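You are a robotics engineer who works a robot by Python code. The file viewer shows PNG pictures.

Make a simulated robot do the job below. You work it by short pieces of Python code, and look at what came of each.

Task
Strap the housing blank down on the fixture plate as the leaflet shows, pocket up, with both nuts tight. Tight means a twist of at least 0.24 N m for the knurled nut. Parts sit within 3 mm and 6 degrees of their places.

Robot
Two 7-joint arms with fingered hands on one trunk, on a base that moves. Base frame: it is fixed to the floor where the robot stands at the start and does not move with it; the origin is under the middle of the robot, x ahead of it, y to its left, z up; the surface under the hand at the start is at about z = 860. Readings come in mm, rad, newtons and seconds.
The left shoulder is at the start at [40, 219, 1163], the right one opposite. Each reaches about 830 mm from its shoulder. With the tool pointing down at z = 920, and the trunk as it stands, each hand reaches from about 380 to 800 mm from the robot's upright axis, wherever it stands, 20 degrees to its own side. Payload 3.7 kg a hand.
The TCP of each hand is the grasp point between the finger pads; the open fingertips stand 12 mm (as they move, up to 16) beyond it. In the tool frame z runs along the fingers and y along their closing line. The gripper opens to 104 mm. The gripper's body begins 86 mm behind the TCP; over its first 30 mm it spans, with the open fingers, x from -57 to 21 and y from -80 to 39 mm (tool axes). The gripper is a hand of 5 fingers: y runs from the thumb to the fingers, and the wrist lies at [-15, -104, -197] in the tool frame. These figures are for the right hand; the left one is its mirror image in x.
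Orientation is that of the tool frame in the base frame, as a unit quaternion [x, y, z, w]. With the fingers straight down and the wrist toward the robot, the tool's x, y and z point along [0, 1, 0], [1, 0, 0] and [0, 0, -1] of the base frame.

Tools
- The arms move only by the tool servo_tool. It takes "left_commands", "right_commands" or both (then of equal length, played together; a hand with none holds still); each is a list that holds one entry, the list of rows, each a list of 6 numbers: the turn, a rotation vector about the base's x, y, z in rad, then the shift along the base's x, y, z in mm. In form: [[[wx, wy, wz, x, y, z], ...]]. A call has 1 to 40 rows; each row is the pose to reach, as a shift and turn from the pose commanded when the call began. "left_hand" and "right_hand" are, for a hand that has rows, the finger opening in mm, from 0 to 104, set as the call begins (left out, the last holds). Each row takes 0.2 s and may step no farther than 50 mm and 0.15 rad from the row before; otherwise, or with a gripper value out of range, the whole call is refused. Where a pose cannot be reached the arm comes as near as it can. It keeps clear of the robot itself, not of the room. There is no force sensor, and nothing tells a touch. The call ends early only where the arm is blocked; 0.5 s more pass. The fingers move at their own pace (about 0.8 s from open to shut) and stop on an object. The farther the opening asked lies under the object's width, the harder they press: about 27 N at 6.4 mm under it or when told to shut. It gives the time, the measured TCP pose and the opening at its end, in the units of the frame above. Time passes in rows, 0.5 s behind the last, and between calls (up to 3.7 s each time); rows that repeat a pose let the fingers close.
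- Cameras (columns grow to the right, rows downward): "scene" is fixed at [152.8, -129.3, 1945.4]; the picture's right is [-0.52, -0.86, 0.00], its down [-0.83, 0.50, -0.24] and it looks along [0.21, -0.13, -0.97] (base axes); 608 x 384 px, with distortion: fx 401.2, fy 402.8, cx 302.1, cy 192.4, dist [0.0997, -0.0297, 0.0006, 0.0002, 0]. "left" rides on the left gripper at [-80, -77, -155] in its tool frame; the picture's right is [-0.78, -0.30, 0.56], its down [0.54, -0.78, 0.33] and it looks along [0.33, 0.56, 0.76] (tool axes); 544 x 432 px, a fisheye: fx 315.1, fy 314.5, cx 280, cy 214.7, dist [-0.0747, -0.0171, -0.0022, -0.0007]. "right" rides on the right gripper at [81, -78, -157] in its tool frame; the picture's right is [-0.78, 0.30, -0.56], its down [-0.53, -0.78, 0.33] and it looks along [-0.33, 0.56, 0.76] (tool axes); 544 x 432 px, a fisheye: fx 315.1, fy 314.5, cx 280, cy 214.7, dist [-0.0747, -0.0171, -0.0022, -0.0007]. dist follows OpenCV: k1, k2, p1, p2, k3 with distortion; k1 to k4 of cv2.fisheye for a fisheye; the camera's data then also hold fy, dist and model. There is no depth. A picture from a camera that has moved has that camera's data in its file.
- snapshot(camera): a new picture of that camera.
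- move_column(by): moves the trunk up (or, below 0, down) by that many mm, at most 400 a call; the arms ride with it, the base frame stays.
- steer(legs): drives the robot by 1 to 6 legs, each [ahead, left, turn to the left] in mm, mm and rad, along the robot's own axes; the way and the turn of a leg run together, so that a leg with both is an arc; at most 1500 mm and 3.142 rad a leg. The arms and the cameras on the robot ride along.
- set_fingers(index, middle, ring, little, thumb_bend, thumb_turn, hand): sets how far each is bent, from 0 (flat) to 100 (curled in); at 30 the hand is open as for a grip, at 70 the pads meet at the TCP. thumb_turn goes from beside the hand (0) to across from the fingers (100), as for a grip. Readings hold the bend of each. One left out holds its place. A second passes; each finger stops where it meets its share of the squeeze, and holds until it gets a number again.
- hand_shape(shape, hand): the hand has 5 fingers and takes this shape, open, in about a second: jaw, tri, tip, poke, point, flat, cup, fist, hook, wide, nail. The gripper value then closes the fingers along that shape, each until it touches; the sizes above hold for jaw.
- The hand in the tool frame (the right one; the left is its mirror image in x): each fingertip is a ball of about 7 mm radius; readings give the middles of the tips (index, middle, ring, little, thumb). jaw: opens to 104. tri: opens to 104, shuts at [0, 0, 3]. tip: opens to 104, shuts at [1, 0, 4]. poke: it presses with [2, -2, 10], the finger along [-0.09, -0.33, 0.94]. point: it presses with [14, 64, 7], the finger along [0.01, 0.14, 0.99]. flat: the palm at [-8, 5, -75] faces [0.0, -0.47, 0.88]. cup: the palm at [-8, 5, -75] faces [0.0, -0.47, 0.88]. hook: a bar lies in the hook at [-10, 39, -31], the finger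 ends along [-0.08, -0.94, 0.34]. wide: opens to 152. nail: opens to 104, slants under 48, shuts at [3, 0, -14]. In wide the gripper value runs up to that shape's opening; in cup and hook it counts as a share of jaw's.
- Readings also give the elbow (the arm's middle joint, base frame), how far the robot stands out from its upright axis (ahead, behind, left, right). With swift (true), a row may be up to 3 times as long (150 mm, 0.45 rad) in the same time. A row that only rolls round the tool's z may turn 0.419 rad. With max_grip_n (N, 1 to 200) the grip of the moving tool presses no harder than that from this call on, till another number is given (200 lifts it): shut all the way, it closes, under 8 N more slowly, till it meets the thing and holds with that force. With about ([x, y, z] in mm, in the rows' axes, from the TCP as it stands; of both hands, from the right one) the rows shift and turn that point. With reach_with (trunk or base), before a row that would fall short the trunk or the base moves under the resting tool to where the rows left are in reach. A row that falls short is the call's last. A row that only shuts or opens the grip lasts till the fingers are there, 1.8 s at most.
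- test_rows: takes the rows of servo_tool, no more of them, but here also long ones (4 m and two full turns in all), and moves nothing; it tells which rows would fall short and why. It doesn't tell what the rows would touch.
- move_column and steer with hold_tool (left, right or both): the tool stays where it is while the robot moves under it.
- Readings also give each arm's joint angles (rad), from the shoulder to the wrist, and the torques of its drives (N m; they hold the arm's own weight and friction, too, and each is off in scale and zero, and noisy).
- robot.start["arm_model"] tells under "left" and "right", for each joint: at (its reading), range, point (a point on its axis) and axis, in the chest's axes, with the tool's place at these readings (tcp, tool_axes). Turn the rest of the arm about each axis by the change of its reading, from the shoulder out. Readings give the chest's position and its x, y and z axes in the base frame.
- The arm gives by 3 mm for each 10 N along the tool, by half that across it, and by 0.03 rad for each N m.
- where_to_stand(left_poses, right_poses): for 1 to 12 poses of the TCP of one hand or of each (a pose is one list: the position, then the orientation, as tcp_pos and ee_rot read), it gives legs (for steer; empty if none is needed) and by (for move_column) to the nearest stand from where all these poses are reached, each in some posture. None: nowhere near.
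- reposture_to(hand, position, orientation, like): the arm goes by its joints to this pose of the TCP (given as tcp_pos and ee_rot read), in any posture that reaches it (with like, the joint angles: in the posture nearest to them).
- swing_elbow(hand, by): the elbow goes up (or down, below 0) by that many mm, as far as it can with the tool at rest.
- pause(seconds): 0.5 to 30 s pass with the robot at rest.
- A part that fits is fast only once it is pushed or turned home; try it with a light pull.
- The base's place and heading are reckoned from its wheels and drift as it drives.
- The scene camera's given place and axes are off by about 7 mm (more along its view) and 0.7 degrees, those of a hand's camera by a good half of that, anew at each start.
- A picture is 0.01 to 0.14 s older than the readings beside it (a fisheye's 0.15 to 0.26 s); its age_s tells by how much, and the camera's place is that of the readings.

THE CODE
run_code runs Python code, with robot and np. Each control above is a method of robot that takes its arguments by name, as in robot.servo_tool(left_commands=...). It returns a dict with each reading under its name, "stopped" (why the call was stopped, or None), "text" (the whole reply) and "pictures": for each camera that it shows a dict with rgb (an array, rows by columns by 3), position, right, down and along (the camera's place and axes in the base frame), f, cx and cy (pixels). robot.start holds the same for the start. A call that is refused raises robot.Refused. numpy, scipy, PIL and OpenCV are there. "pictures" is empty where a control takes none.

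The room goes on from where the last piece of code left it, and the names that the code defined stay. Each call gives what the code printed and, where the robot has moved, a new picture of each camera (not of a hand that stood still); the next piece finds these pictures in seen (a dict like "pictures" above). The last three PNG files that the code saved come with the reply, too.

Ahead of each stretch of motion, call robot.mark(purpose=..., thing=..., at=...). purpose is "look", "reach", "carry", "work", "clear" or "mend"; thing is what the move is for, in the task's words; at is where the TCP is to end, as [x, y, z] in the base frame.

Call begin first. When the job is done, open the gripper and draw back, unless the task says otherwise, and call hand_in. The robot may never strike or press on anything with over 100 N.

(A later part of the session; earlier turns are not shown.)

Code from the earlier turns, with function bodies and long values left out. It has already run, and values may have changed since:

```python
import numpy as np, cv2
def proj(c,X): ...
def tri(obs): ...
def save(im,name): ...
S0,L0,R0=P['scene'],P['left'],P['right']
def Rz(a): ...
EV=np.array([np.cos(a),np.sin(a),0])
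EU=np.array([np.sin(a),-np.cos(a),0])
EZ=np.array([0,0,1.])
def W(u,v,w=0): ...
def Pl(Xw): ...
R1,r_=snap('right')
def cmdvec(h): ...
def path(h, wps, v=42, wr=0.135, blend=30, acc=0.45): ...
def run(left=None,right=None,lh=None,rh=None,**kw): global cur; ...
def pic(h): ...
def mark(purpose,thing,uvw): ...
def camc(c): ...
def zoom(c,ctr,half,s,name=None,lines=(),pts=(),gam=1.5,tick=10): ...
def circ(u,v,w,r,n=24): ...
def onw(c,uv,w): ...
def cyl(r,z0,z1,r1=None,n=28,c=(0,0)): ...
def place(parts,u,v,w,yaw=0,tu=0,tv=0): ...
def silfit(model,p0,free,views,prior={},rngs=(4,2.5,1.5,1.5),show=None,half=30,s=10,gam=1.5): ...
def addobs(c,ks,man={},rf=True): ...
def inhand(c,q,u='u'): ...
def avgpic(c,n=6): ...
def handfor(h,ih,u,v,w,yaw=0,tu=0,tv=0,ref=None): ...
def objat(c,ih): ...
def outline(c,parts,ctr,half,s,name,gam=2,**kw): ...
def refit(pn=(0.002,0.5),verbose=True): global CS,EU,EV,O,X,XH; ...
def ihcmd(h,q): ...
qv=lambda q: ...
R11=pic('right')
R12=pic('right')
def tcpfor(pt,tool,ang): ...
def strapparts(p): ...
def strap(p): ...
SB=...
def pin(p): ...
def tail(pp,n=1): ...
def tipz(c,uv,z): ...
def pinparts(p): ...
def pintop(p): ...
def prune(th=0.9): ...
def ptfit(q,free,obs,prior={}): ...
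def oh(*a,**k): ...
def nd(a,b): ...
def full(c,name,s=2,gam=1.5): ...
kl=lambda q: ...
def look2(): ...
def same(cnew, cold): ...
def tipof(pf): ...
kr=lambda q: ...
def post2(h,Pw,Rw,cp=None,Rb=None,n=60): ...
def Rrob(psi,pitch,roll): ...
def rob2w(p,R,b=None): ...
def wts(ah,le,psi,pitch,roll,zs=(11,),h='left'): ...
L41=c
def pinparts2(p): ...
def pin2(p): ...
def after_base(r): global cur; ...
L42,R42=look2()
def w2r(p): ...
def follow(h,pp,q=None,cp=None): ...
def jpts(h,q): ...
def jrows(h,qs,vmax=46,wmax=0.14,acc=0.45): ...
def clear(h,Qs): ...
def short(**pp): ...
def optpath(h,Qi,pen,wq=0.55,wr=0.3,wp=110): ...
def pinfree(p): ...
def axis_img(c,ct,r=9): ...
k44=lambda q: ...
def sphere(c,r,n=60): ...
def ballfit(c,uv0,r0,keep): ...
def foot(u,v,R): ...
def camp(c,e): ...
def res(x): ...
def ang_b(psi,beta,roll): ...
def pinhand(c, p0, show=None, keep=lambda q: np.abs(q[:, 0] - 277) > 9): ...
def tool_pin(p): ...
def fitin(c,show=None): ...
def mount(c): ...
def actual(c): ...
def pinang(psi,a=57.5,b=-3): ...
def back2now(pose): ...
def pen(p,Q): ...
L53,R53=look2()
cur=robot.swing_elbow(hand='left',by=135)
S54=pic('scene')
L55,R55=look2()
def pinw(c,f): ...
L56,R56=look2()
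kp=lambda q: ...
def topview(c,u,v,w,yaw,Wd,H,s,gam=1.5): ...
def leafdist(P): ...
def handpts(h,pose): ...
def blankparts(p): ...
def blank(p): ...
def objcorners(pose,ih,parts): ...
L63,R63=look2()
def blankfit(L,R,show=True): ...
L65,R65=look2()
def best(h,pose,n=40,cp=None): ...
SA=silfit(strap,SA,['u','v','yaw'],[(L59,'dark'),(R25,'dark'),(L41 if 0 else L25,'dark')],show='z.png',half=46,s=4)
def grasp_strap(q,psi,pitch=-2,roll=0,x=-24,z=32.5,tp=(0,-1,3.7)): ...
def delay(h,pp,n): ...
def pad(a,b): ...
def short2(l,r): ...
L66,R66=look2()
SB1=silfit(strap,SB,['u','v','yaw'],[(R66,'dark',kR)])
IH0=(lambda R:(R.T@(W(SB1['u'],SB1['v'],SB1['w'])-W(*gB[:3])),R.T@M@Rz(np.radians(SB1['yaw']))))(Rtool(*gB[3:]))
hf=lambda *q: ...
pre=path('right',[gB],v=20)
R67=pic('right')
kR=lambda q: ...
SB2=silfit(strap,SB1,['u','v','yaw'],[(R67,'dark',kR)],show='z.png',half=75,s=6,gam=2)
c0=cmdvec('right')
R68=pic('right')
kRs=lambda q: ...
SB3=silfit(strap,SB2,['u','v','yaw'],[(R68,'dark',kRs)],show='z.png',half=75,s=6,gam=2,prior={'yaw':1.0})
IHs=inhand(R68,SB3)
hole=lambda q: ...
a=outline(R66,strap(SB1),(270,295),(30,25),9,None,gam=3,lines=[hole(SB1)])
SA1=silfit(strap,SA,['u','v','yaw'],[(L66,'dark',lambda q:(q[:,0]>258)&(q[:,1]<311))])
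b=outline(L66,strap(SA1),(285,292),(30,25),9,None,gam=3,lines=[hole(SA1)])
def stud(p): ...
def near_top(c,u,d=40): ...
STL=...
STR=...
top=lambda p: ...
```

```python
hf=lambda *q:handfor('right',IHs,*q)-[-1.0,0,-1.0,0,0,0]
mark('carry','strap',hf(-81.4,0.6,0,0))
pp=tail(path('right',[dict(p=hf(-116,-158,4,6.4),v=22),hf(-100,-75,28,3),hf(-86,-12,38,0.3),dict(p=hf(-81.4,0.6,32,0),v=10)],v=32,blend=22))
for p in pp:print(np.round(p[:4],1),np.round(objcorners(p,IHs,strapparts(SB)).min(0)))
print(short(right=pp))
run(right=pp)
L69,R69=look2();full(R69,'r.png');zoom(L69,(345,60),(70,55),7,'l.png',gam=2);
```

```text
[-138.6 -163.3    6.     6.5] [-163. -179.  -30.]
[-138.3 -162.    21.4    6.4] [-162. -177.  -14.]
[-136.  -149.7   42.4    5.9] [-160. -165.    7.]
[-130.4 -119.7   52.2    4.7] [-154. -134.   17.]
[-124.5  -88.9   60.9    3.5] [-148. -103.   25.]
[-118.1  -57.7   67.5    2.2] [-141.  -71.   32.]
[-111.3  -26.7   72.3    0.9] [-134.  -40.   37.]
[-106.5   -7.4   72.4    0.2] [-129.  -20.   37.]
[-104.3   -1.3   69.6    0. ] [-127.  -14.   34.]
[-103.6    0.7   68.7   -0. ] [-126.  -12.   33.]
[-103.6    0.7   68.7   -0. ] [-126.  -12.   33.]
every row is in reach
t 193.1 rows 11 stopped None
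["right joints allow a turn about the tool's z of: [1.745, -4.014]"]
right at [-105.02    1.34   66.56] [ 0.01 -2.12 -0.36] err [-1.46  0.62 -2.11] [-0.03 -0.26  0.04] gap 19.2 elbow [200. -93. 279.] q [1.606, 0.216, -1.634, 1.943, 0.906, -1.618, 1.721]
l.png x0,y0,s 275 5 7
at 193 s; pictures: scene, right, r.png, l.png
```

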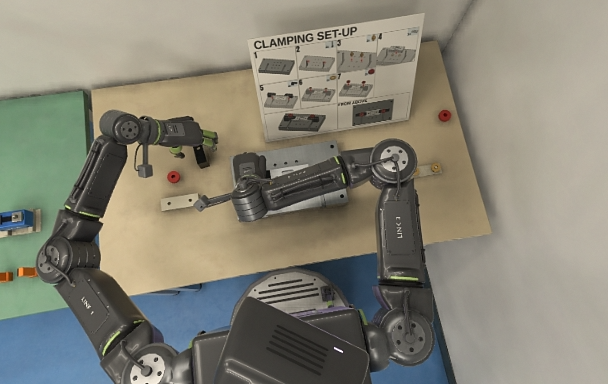

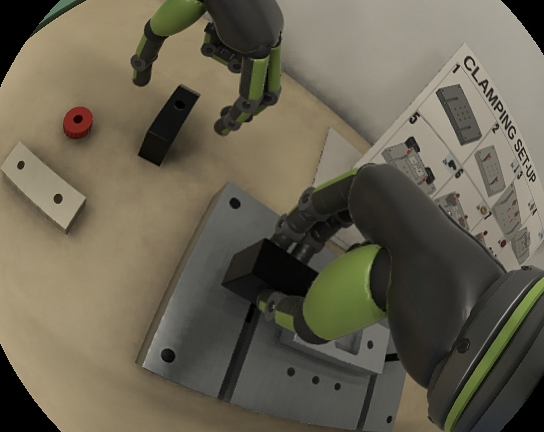

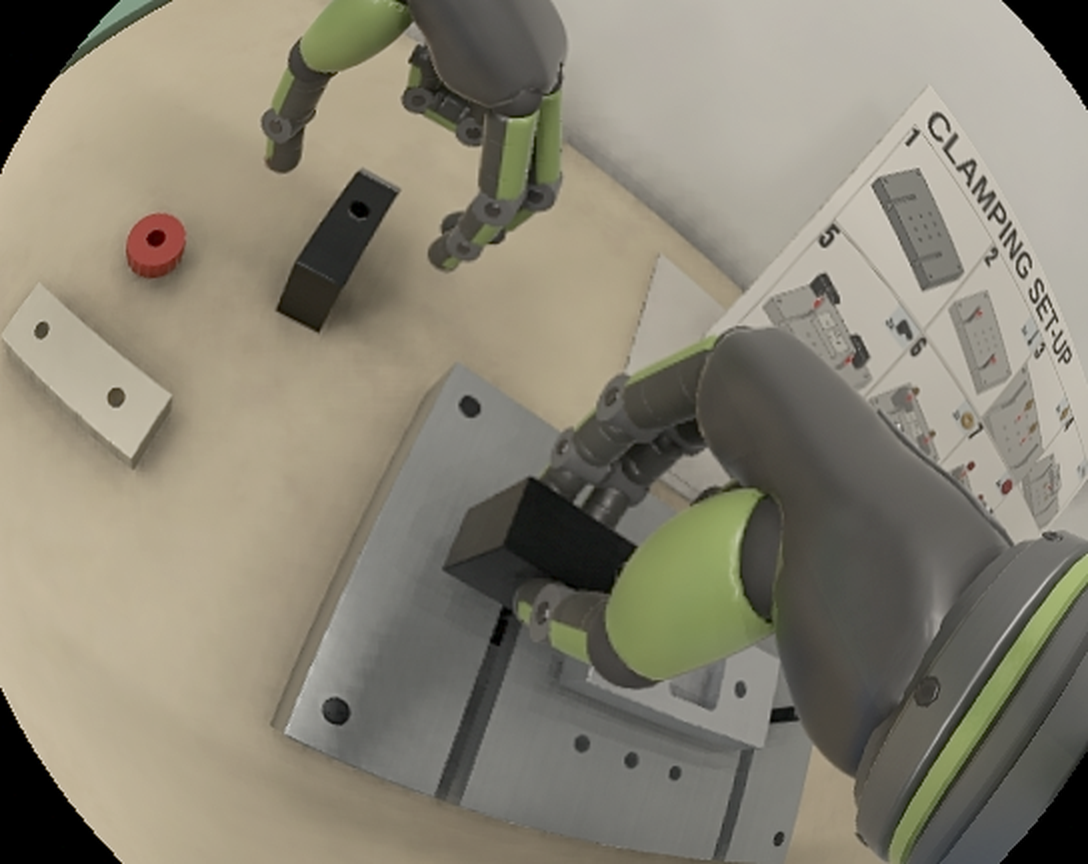

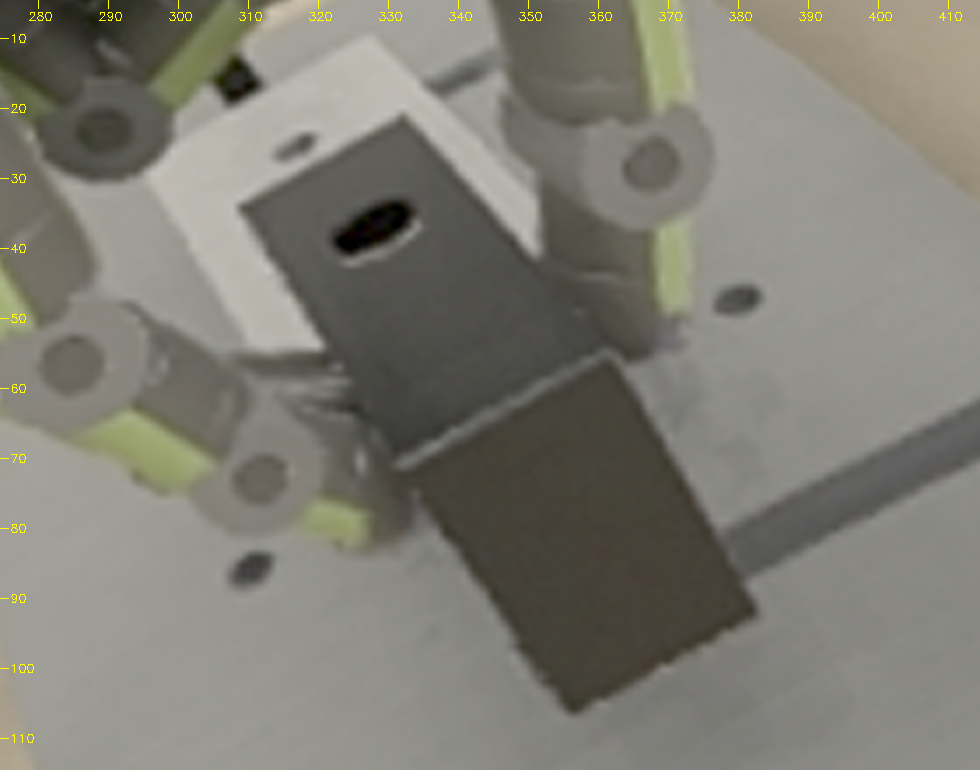

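```python
addobs(L69,['FL','BL','bl','fl'],{},rf=False);addobs(R69,['FL','BL','fl','fc','fr','FR'],{},rf=True);M=np.c_[EU,EV,EZ]
q=dict(SB);q.update(objat(R69,IHs));print({k:round(float(q[k]),2) for k in('u','v','w','yaw','tu','tv')})
kL=lambda q:(q[:,1]>73)&(q[:,0]>338)&~((q[:,0]>374)&(q[:,1]<89))|((q[:,1]<50)&(q[:,0]<348)&(q[:,1]>32))
SB4=silfit(strap,q,['u','v','w','yaw','tu','tv'],[(R69,'dark',kRs),(L69,'dark',kL)],prior={'tu':1,'tv':1,'yaw':1},show='z.png',half=70,s=5,gam=2)
holeb=lambda q:Pl(place([np.array([[-0.9,0,q['H']-q['T']]])],*qv(q))[0][0]);print(holeb(SB4),top(STL))
print(onw(L69,(328,37.2),SB4['w']+42))
```

```text
plate [ 429.91 -256.18  895.29   -0.36   29.92   44.96  134.85   71.99    0.13] -20.53 [148.74  89.01] sd [0.24 0.23 0.34]
left [ 0.31 -0.59 -0.11] [  3.94   0.14 -11.72] sd [0.04 0.04 0.04] [0.28 0.27 0.37]
right [ 0.07  0.35 -0.23] [-0.67 -2.81 -3.22] sd [0.04 0.04 0.04] [0.27 0.31 0.41]
cost 393.1 last noise [ 0.06 -0.02  0.03] [-0.95 -0.11 -0.07] {'fl': [0.1, 0.0], 'fc': [0.1, 0.0], 'fr': [0.1, 0.0], 'BL': [0.1, 0.1], 'FL': [-0.2, 0.1], 'FR': [-0.3, -0.2]}
{'u': -81.14, 'v': -0.2, 'w': 30.76, 'yaw': 0.03, 'tu': -0.01, 'tv': -0.21}
{'u': (-81.88, 0.11), 'v': (-1.08, 0.22), 'w': (30.54, 0.16), 'yaw': (-1.01, 0.22), 'tu': (-0.18, 0.3), 'tv': (1.25, 0.26)} n [119, 126] med 0.11
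[-82.11  -0.96  61.24] [-82.28   0.66  57.29]
[-82.21  -0.83  72.54]
at 193 s; pictures: z.png
```

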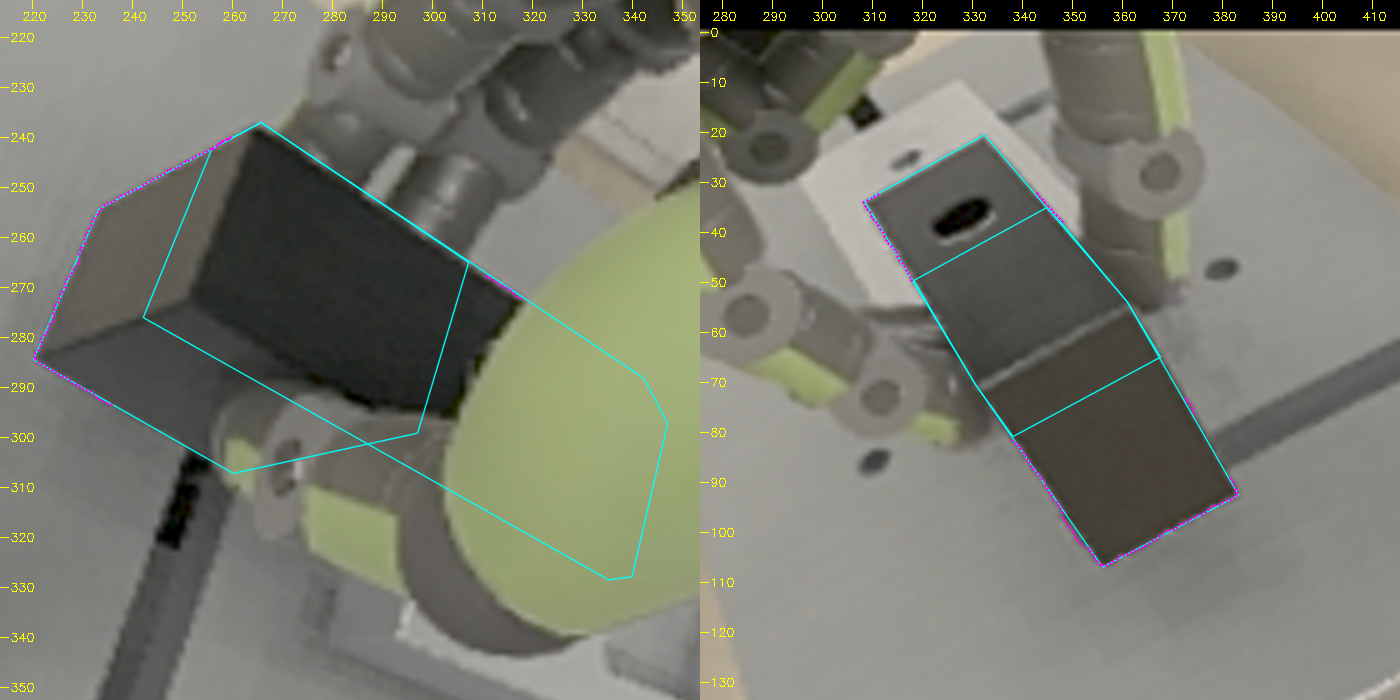

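```python
IHc=ihcmd('right',SB4);hf=lambda *q:handfor('right',IHc,*q)
mark('work','strap',hf(-81.4,0.5,0,0))
run(right=[hf(-81.4,0.55,w,0) for w in(29.5,27,23,19,17,17)])
L70,R70=look2();addobs(L70,['FL','BL','bl','fl'],{},rf=False);addobs(R70,['FL','BL','fl','fc','fr'],{},rf=False);refit(verbose=False);M=np.c_[EU,EV,EZ]
q=dict(SB4);q.update(u=-81.4,v=0.55,w=17,yaw=0,tu=0,tv=0)
SB5=silfit(strap,q,['u','v','w','yaw','tu','tv'],[(R70,'dark',kRs),(L70,'dark',lambda q:kL(q-[4,12]))],prior={'tu':1,'tv':1,'yaw':1},show='z.png',half=70,s=5,gam=2);print(holeb(SB5))
```

```text
t 194.4 rows 6 stopped None
["right joints allow a turn about the tool's z of: [1.745, -4.014]"]
right at [-107.57    0.71   53.31] [ 0.97 -2.12 -1.36] err [-3.67 -1.03 -1.39] [-0.2  -0.02 -0.01] gap 19.2 elbow [199. -92. 274.] q [1.585, 0.206, -1.656, 1.93, 0.878, -1.604, 1.709]
{'u': (-82.59, 0.12), 'v': (0.65, 0.23), 'w': (18.09, 0.2), 'yaw': (0.18, 0.2), 'tu': (-0.41, 0.3), 'tv': (0.54, 0.32)} n [117, 115] med 0.1
[-83.2    0.86  48.79]
at 194 s; pictures: scene, right, z.png
```

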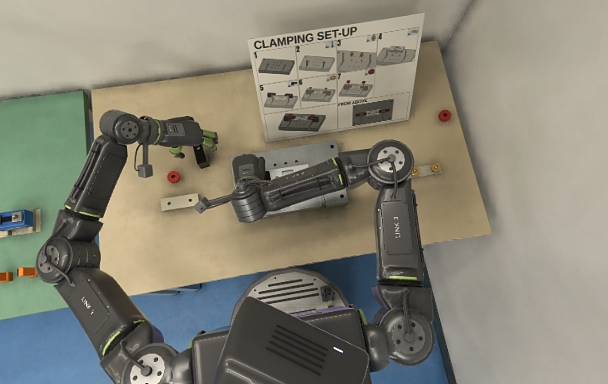

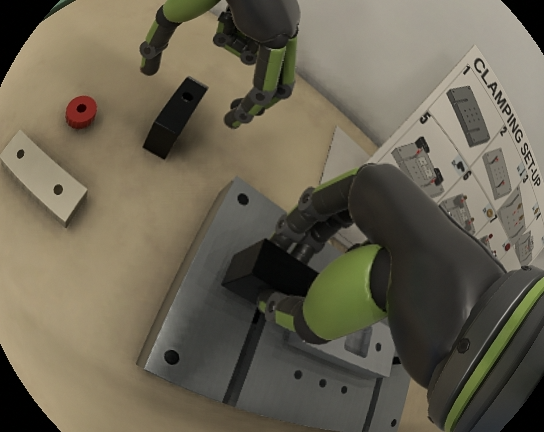

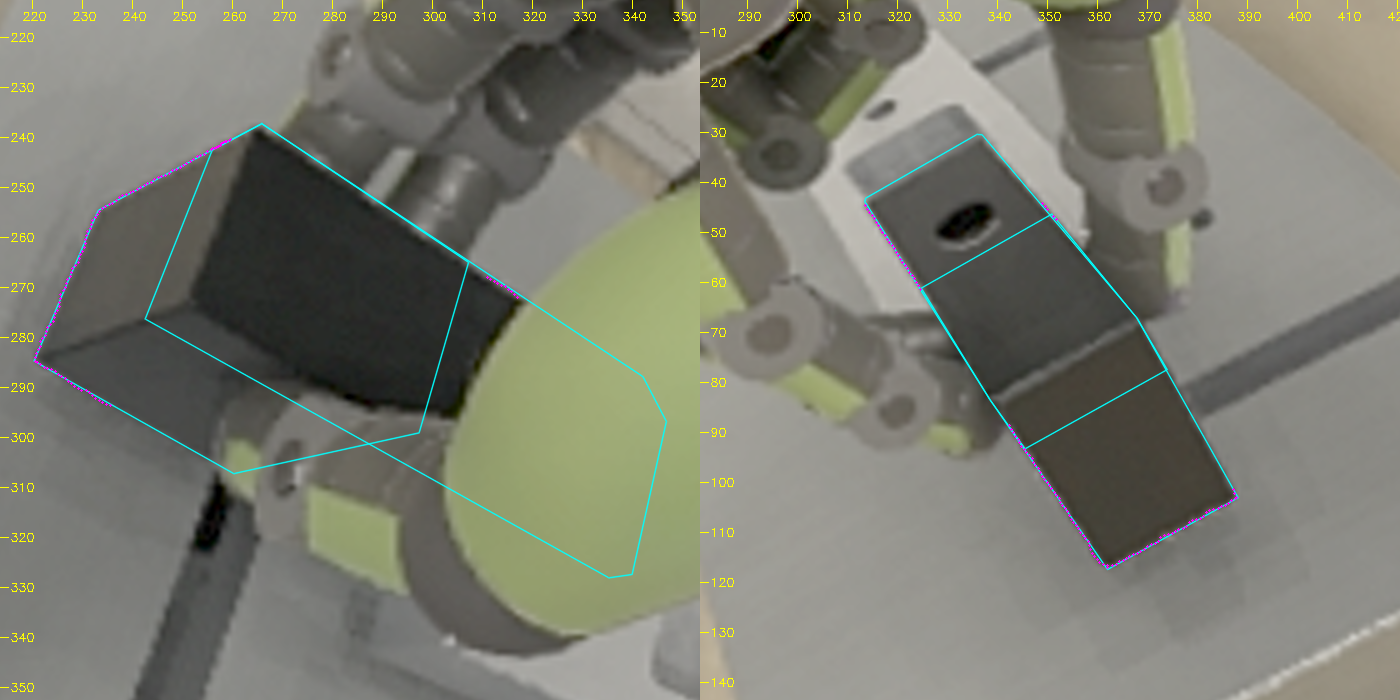

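```python
IHc=ihcmd('right',SB5);hf=lambda *q:handfor('right',IHc,*q)
run(right=[hf(-81.5,0.3,w,0) for w in(15,10,5,1.5,-1.0,-1.0)])
L71,R71=look2();addobs(L71,['FL','BL','bl','fl'],{},rf=False);addobs(R71,['FL','BL','fl','fc','fr'],{},rf=False);refit(verbose=False);M=np.c_[EU,EV,EZ]
q=dict(SB4);q.update(u=-81.4,v=0.3,w=0,yaw=0,tu=0,tv=0)
SB6=silfit(strap,q,['u','v','w','yaw','tu','tv'],[(R71,'dark',kRs),(L71,'dark',lambda q:kL(q-[10,26]))],prior={'tu':1,'tv':1,'yaw':1},show='z.png',half=70,s=5,gam=2);print(holeb(SB6))
zoom(R12,proj(camc(R12),W(392,-35,-25)),(70,50),8,'r.png',gam=1.6);print(Pl(camc(R12)['position']),Pl(camc(R11)['position']))
```

```text
t 195.9 rows 6 stopped None
["right joints allow a turn about the tool's z of: [1.745, -4.014]"]
right at [-105.42   -0.31   35.19] [ 0.87 -2.49 -2.04] err [-2.13 -1.45 -0.2 ] [-0.24 -0.14  0.07] gap 17.9 elbow [198. -90. 268.] q [1.567, 0.199, -1.698, 1.925, 0.841, -1.588, 1.731]
{'u': (-81.55, 0.15), 'v': (1.01, 0.29), 'w': (-0.13, 0.25), 'yaw': (6.31, 0.31), 'tu': (-2.67, 0.6), 'tv': (1.31, 0.39)} n [122, 96] med 0.2
[-81.74   2.35  30.55]
r.png x0,y0,s 90 387 8
[270.81 -72.63 271.29] [ 127.   -111.03  240.1 ]
at 196 s; pictures: scene, right, z.png, r.png
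```

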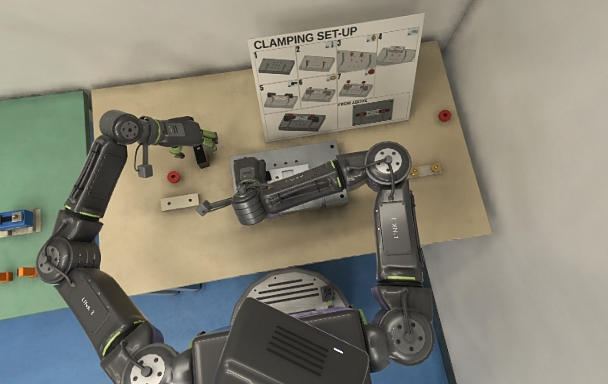

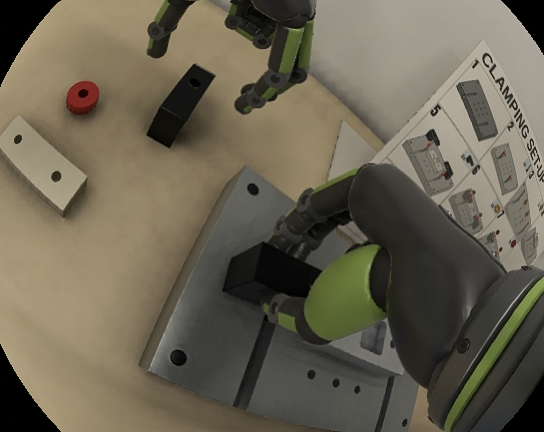

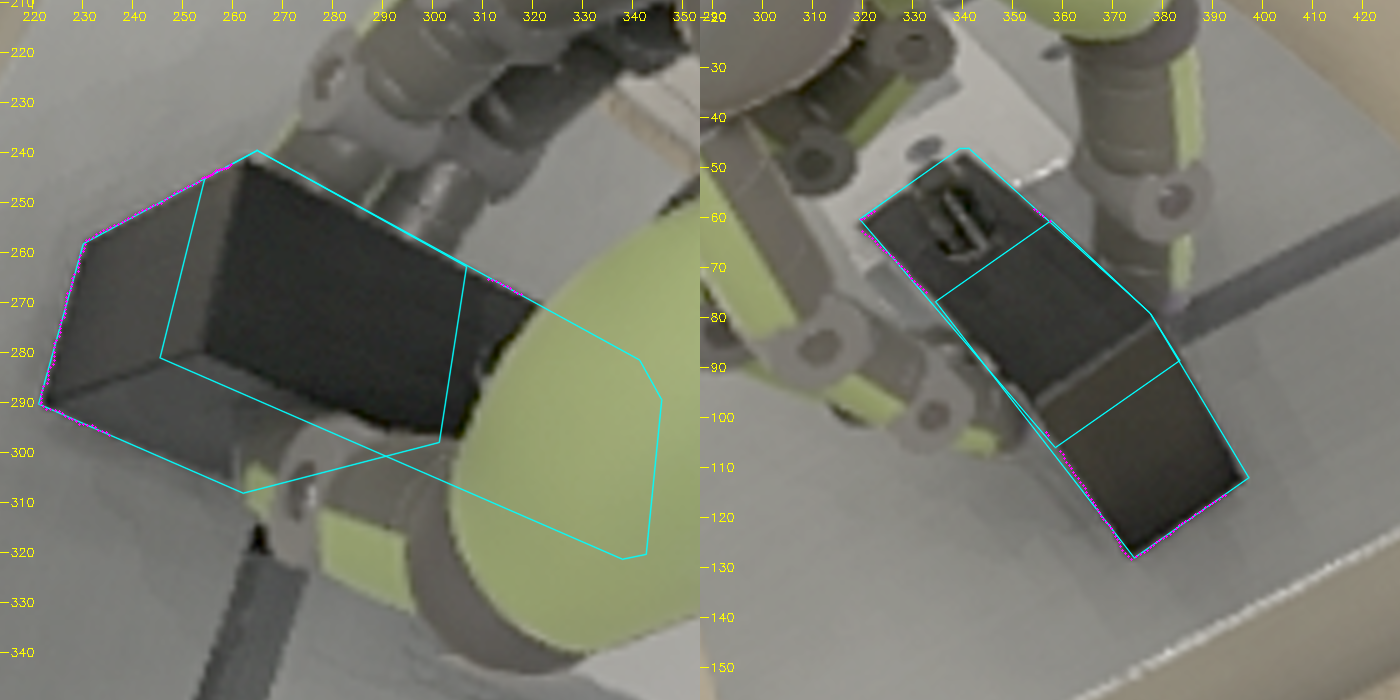

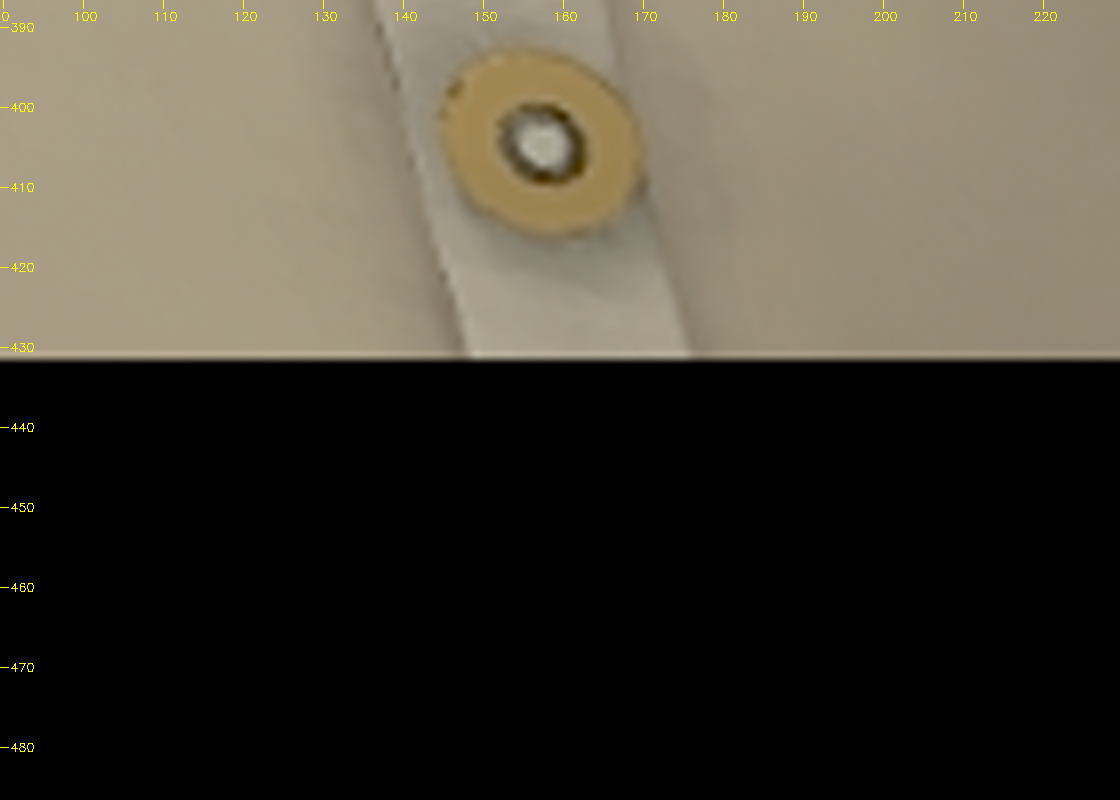

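```python
print(R70['tips'][[0,1,4]],R71['tips'][[0,1,4]],cur['right_bend'])
a=zoom(R70,(280,272),(62,56),5,gam=2.6);b=zoom(R71,(280,272),(62,56),5,gam=2.6);save(np.hstack([a,b]),'r.png')
zoom(L71,(355,80),(55,55),9,'l.png',gam=2.8)
q=dict(SB6);q.update(tu=0,tv=0,w=0)
SB6=silfit(strap,q,['u','v','w','yaw','tu','tv'],[(R71,'dark',kRs),(L71,'dark',lambda q:(q[:,1]>103)&(q[:,0]>360)|(q[:,0]>385)&(q[:,1]>92)|((q[:,1]<76)&(q[:,0]<333)&(q[:,1]>62)))],prior={'tu':3,'tv':3},show='z.png',half=70,s=5,gam=2);print(holeb(SB6))
```

```text
[[  8.6  16.9   3.7]
 [-10.9  16.9   4.3]
 [  0.  -17.4   3.2]] [[  9.1  15.5   4.3]
 [ -7.3  16.6   3.8]
 [ -2.6 -19.6   2.7]] [64.0, 62.0, 100.0, 100.0, 62.0, 100.0]
l.png x0,y0,s 300 25 9
{'u': (-81.36, 0.13), 'v': (1.52, 0.23), 'w': (0.33, 0.23), 'yaw': (6.66, 0.23), 'tu': (-1.4, 0.47), 'tv': (0.43, 0.38)} n [123, 115] med 0.2
[-82.03   2.17  31.02]
at 196 s; pictures: r.png, l.png, z.png
```

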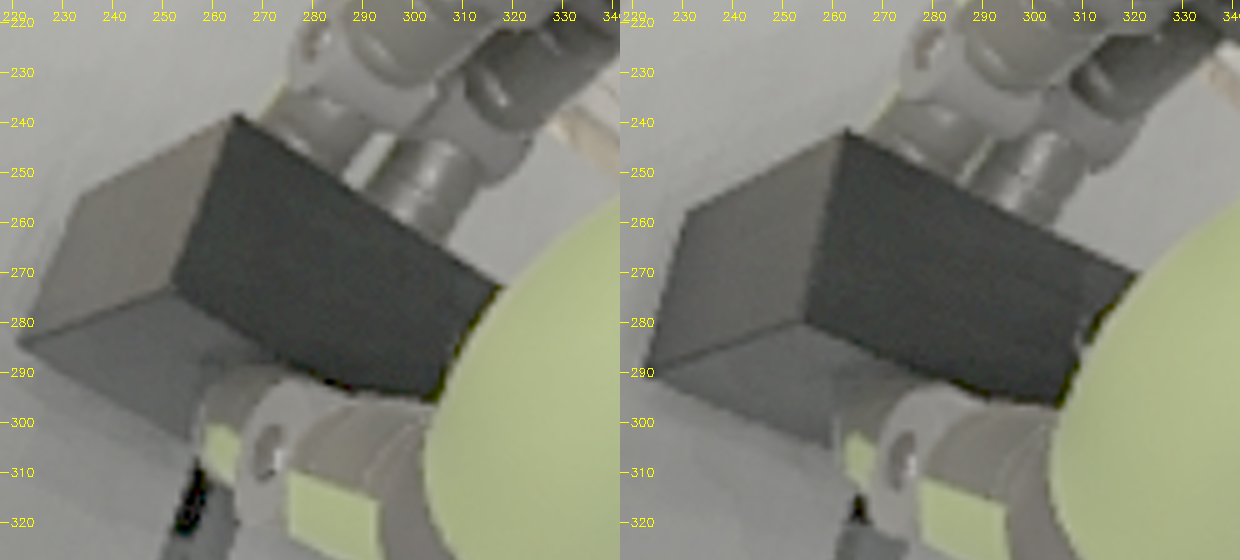

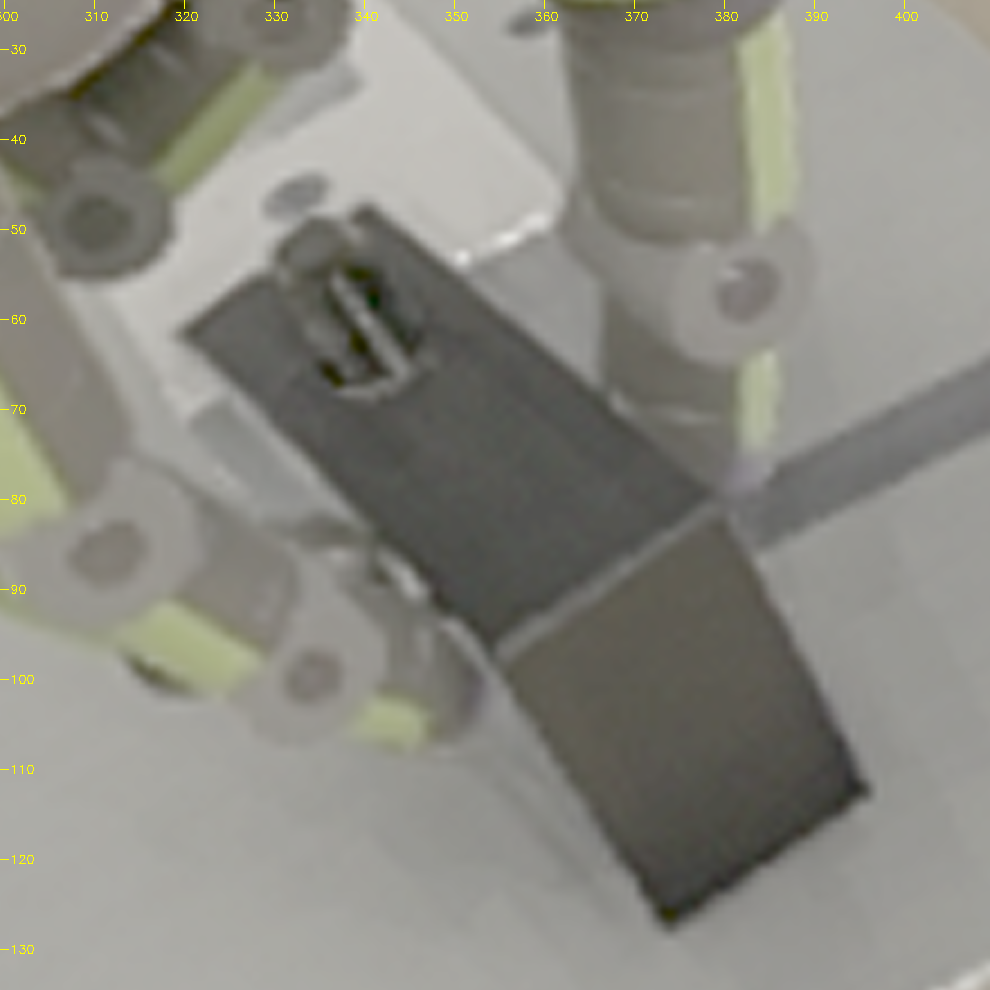

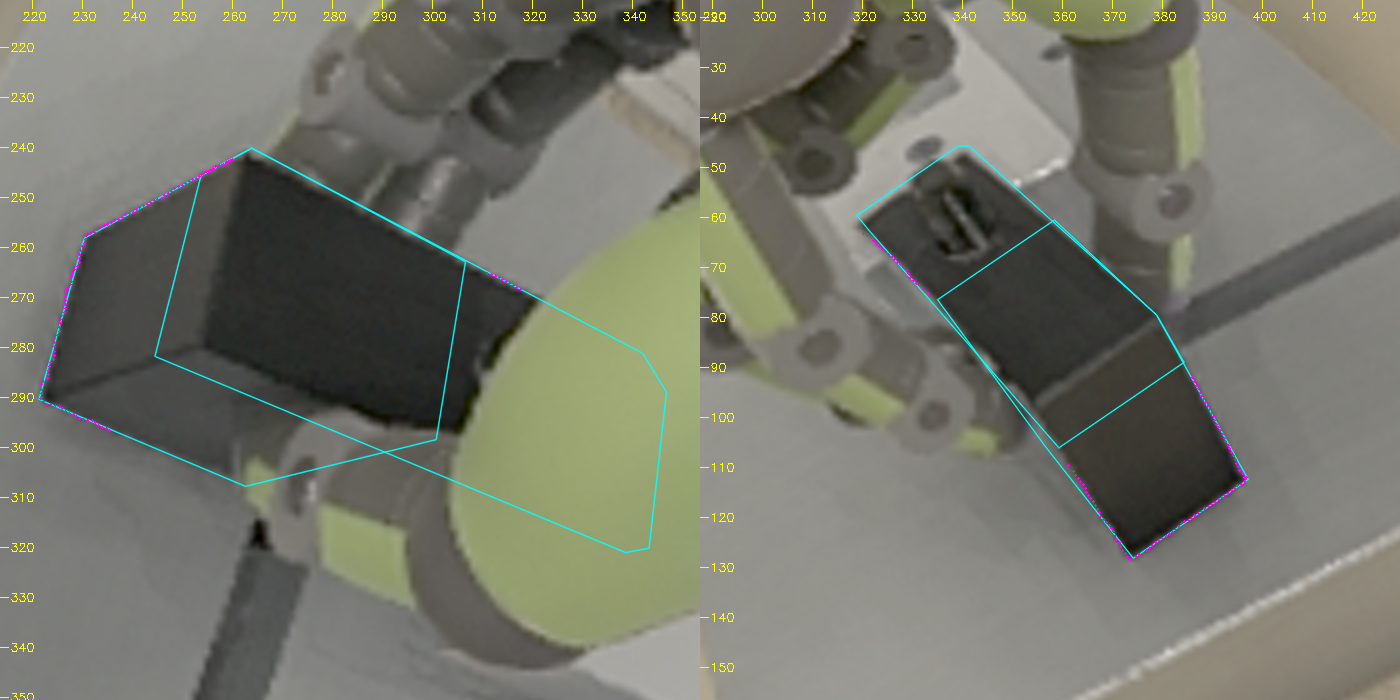

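```python
c0=cmdvec('right');mark('mend','strap',c0)
run(right=[c0+[0,0,1.2,0,0,0]]*2,rh=0,max_grip_n=10)
def strapfitB(L,R,q):
    addobs(L,['FL','BL','bl','fl'],{},rf=False);addobs(R,['FL','BL','fl','fc','fr'],{},rf=False);refit(verbose=False)
    f=silfit(strap,q,['u','v','w','yaw','tu','tv'],[(R,'dark',kRs),(L,'dark',lambda q:(q[:,1]>105)&(q[:,0]>360)|(q[:,0]>385)&(q[:,1]>92)|((q[:,1]<76)&(q[:,0]<333)&(q[:,1]>62)))],prior={'tu':2,'tv':2},rngs=(5,3,2,1.5),show='z.png',half=70,s=5,gam=2.4);print(holeb(f));return f
L72,R72=look2();print(R72['tips'][[0,1,4]])
q=dict(SB6);q.update(yaw=4,tu=0,v=0.8);SB7=strapfitB(L72,R72,q)
```

```text
t 196.8 rows 2 stopped None
["right joints allow a turn about the tool's z of: [1.745, -4.014]"]
right at [-105.44   -0.06   35.25] [ 0.89 -2.46 -1.88] err [-2.11 -1.23 -1.3 ] [-0.27  0.01  0.07] gap 20.3 elbow [195. -92. 268.] q [1.567, 0.199, -1.698, 1.923, 0.843, -1.588, 1.73]
[[  7.5  16.8   4.3]
 [ -9.   16.3   4. ]
 [ -1.2 -19.4   2.9]]
{'u': (-81.52, 0.12), 'v': (0.86, 0.24), 'w': (0.37, 0.22), 'yaw': (3.51, 0.24), 'tu': (-0.39, 0.44), 'tv': (0.3, 0.37)} n [120, 111] med 0.18
[-82.26   1.01  31.07]
at 197 s; pictures: scene, z.png
```

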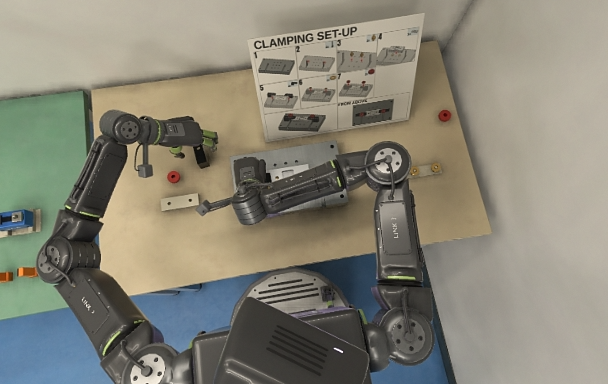

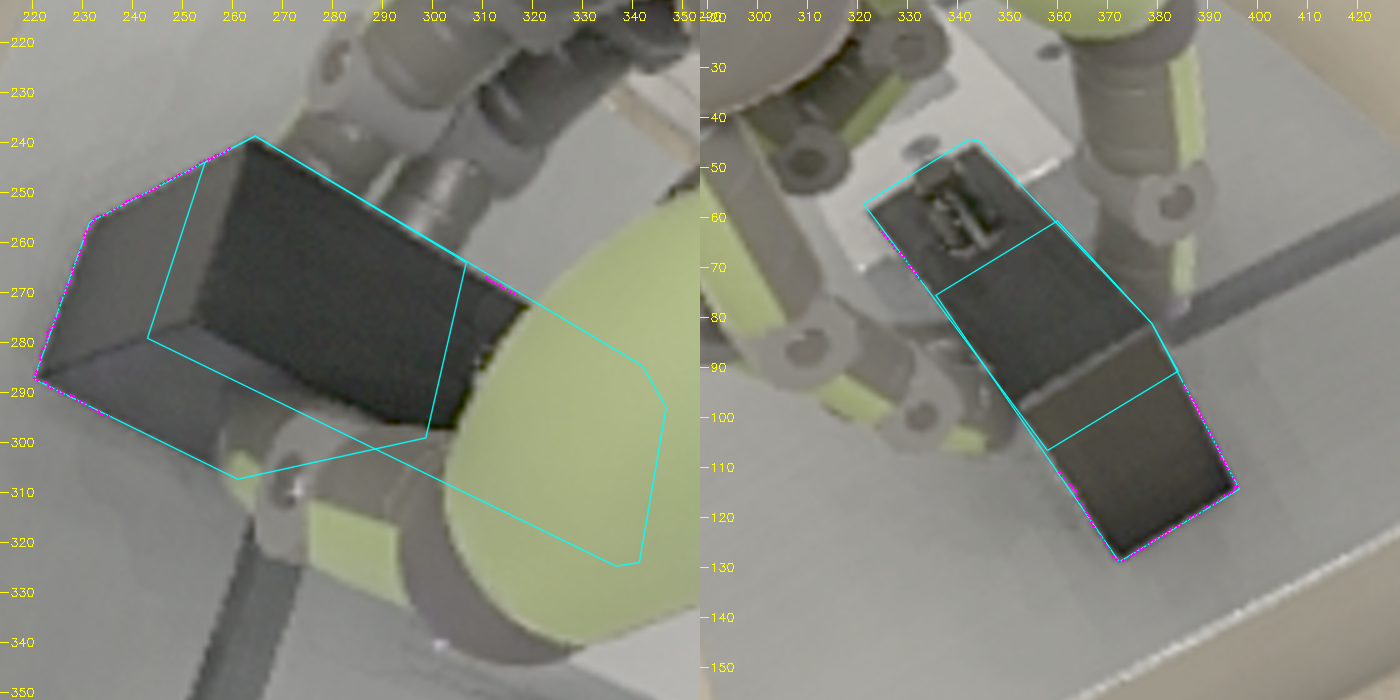

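```python
IHc=ihcmd('right',SB7);hf=lambda *q:handfor('right',IHc,*q)
t=[hf(SB7['u'],0.5,SB7['w'],y,SB7['tu'],SB7['tv']) for y in(1.8,0.2,0.2)]
run(right=t)
L73,R73=look2();print(R73['tips'][[0,1,4]])
q=dict(SB7);q.update(yaw=1);SB8=strapfitB(L73,R73,q)
```

```text
t 197.5 rows 3 stopped None
["right joints allow a turn about the tool's z of: [1.571, -4.189]"]
right at [-104.81    1.68   37.53] [-2.59 -2.68 -2.18] err [-1.52 -0.41  1.01] [-0.05 -0.26 -0.09] gap 20.6 elbow [191. -90. 267.] q [1.562, 0.175, -1.693, 1.904, 0.85, -1.637, 1.775]
[[  7.5  16.8   4.3]
 [ -7.4  17.    3.8]
 [  0.  -19.1   3. ]]
{'u': (-81.78, 0.14), 'v': (-0.98, 0.34), 'w': (0.47, 0.23), 'yaw': (-1.34, 0.35), 'tu': (-0.45, 0.48), 'tv': (0.21, 0.39)} n [123, 94] med 0.19
[-82.57  -0.72  31.16]
at 198 s; pictures: scene, right, z.png
```

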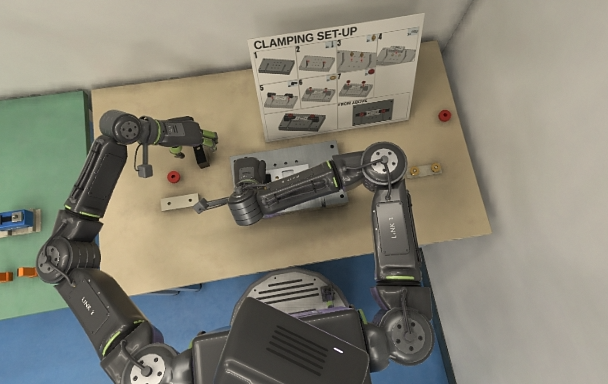

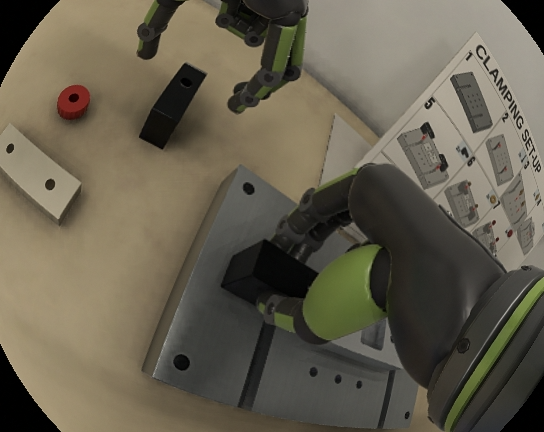

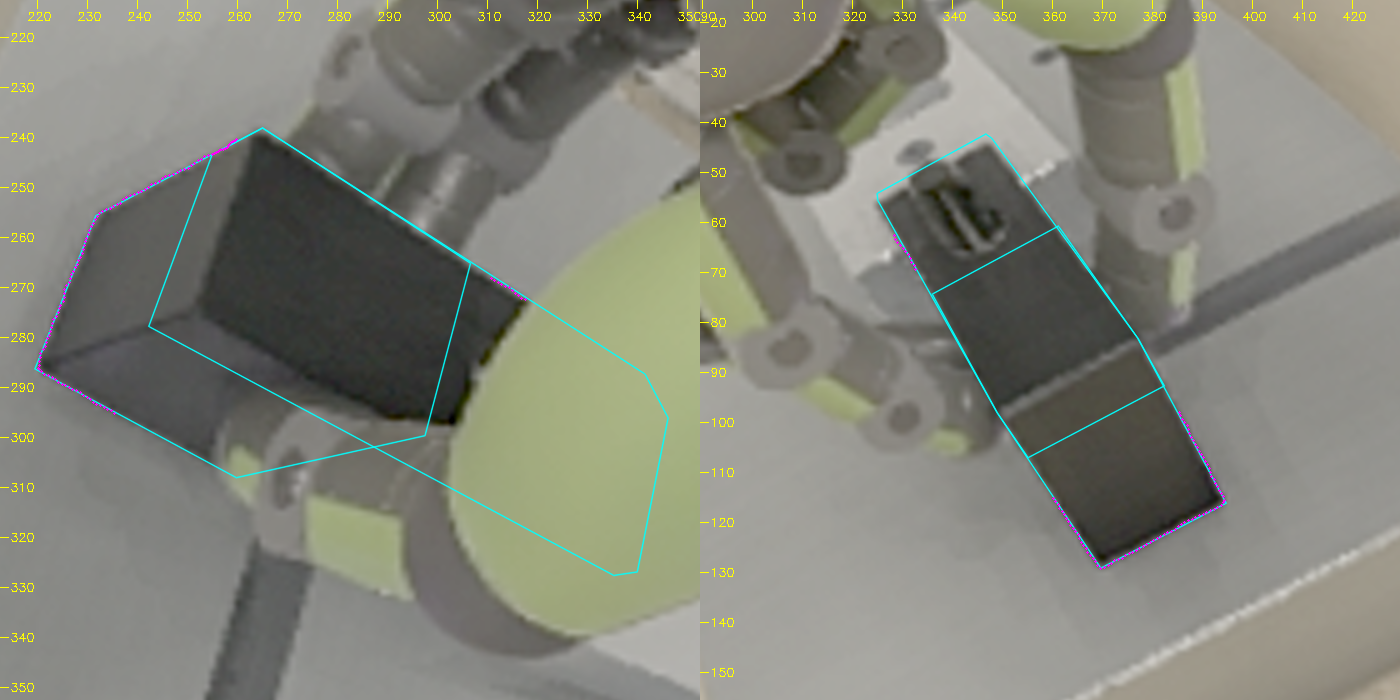

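```python
ctr=W(392,-35,-20);lst=[]
allp={k:v for k,v in list(globals().items()) if isinstance(v,dict) and 'rgb' in v and k[0] in'LR' and k[1:].isdigit()}
for k,c in allp.items():
    cc=camc(c);uv=proj(cc,ctr);dist=np.linalg.norm(cc['position']-ctr);ang=np.degrees(np.arccos((ctr-cc['position'])@cc['along']/dist))
    if 5<uv[0]<539 and 5<uv[1]<427 and ang<56:lst.append((round(dist),k,np.round(uv).tolist(),round(float(np.degrees(np.arcsin((cc['position']-ctr)[2]/dist))))))
print(sorted(lst))
ims=[zoom(c,(392,-35,-20),(28,28),7,gam=1.6) for c in(L41,L42,L53,S54)]
save(np.hstack(ims),'z.png')
```

```text
[(414, 'L38', [462.0, 8.0], 31), (417, 'L37', [463.0, 11.0], 32), (463, 'R1', [279.0, 381.0], 56), (465, 'R0', [279.0, 383.0], 56), (530, 'R53', [437.0, 393.0], 27), (531, 'R42', [438.0, 394.0], 27), (614, 'L42', [298.0, 28.0], 28), (617, 'L53', [265.0, 129.0], 7), (622, 'L3', [238.0, 28.0], 22), (623, 'L4', [238.0, 28.0], 22), (623, 'L5', [238.0, 28.0], 22), (623, 'L6', [238.0, 28.0], 22), (623, 'L7', [238.0, 28.0], 22), (623, 'L8', [238.0, 28.0], 22), (624, 'R71', [460.0, 407.0], 20), (624, 'R72', [460.0, 408.0], 20), (628, 'R73', [462.0, 397.0], 19), (630, 'R70', [454.0, 408.0], 21), (633, 'R69', [454.0, 405.0], 23), (670, 'R67', [496.0, 354.0], 15), (670, 'R68', [496.0, 355.0], 15), (684, 'R66', [480.0, 361.0], 19)]
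at 198 s; pictures: z.png
```

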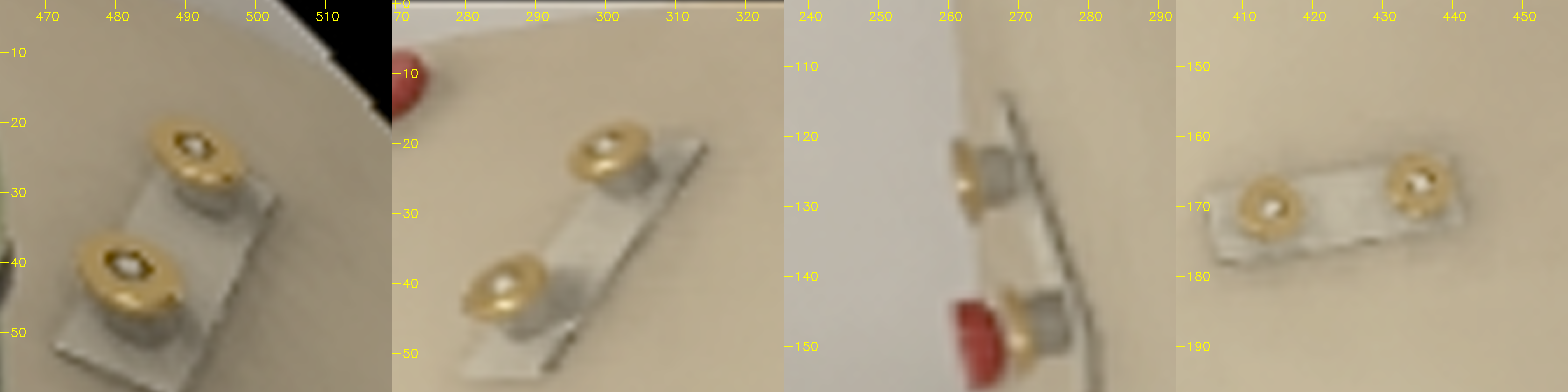

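```python
def washer(p): return place([cyl(p['R'],0,p['t'])],p['u'],p['v'],p['w'],0,p.get('tu',0),p.get('tv',0))
w1=tri([(camc(L41),(482,40.5)),(camc(R12),(157.5,404.5))]);print(Pl(w1[0]),w1[1:])
W1=dict(u=Pl(w1[0])[0],v=Pl(w1[0])[1],w=Pl(w1[0])[2]-3,R=12,t=3)
W1=silfit(washer,W1,['u','v','w','R','t'],[(L41,'brass'),(R12,'brass'),(R0,'brass'),(R1,'brass'),(R69,'brass')],show='z.png',half=20,s=7,prior={'t':1.5})
W2=dict(W1);W2['u']+=56
W2=silfit(washer,W2,['u','v','w'],[(L41,'brass'),(R0,'brass'),(R1,'brass'),(R69,'brass')],show='z2.png',half=20,s=7)
```

```text
[350.37 -29.75 -16.22] ([array([-0., -0.]), array([-0.,  0.])],)
{'u': (350.89, 0.19), 'v': (-29.73, 0.13), 'w': (-20.14, 0.64), 'R': (12.6, 0.1), 't': (2.74, 0.66)} n [53, 97, 14, 2, 0] med 0.2
{'u': (409.71, 0.48), 'v': (-30.37, 0.26), 'w': (-19.09, 0.64)} n [47, 60, 61, 13] med 0.2
at 198 s; pictures: z.png, z2.png
```

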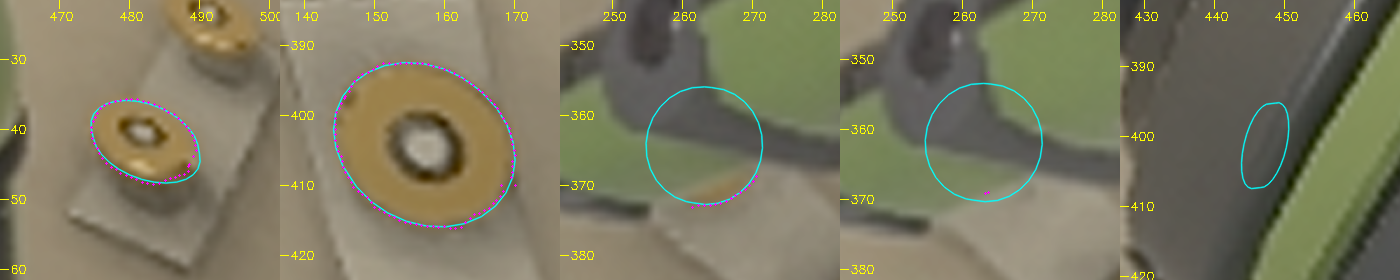

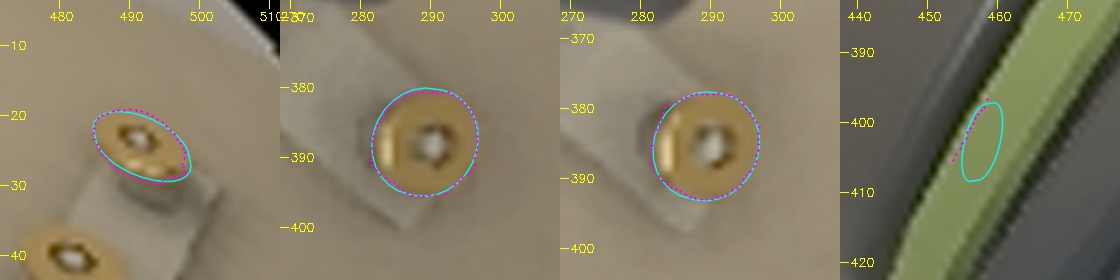

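```python
IHc=ihcmd('right',SB8);hf=lambda *q:handfor('right',IHc,*q)
run(right=[hf(SB8['u'],-0.3,SB8['w'],-0.2,SB8['tu'],SB8['tv'])])
cr=cmdvec('right')
gW=tcpfor((350.9,-29.7,-18.1),(0,-1.5,3.7),(65,-2,0))
ppr=np.vstack([[cr]*2,path('right',[dict(p=cr+[0,0,58,0,0,0],v=28),(120,-15,100,30,-2,0),(290,-28,75,58,-2,0),dict(p=gW+[0,0,40,0,0,0],v=30)],blend=35)])
SA1=silfit(strap,SA1,['u','v','yaw'],[(L66,'dark',lambda q:(q[:,0]>258)&(q[:,1]<311)),(R69,'dark'),(R71,'dark')])
p_,Ra=actual(L73);el=Pl(p_)-cmdvec('left')[:3];print(el)
gA=grasp_strap(SA1,SA1['yaw']-180,x=-25.5,tp=(-0.5,-1,3.7));gA[:3]-=el
ppl=path('left',[gA],v=18)
print(len(ppr),short2(delay('left',ppl,len(ppr)-len(ppl)-1),ppr))
for o in follow('right',ppr)[::3]:print(np.round(o[0],2),round(o[1],3),np.round(o[2]),np.round(o[3]))
```

```text
t 197.9 rows 1 stopped None
["right joints allow a turn about the tool's z of: [1.571, -4.189]"]
right at [-104.84    2.26   37.44] [-1.73 -2.57 -1.72] err [-1.45 -0.12  1.  ] [-0.14  0.19 -0.39] gap 21.1 elbow [193. -92. 267.] q [1.562, 0.185, -1.693, 1.911, 0.845, -1.618, 1.763]
{'u': (-230.54, 0.04), 'v': (126.84, 0.06), 'yaw': (97.54, 0.08)} n [271, 282, 276] med 0.2
[ 0.8  -1.5  -1.38]
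18 ['every row is in reach']
[ 1.56  0.2  -1.7   1.92  0.84 -1.61  1.76] 0.0 [193. -89. 265.] [ -97. -112.  229.]
[ 1.6   0.2  -1.65  1.93  0.9  -1.64  1.73] 0.0 [194. -89. 278.] [ -97. -112.  254.]
[ 1.66  0.6  -1.59  2.18  0.97 -1.45  1.42] 0.0 [ 311. -132.  294.] [  18. -113.  290.]
[ 1.66  1.14 -1.59  2.25  1.22 -1.05  0.7 ] 0.0 [ 428. -256.  283.] [ 177. -105.  292.]
[ 1.61  1.45 -1.59  1.99  1.83 -0.94 -0.39] 0.0 [ 460. -348.  272.] [328. -86. 277.]
[ 1.53  1.48 -1.63  1.65  2.16 -1.1  -1.11] 0.0 [ 462. -357.  267.] [435. -67. 236.]
at 198 s; pictures: scene
```

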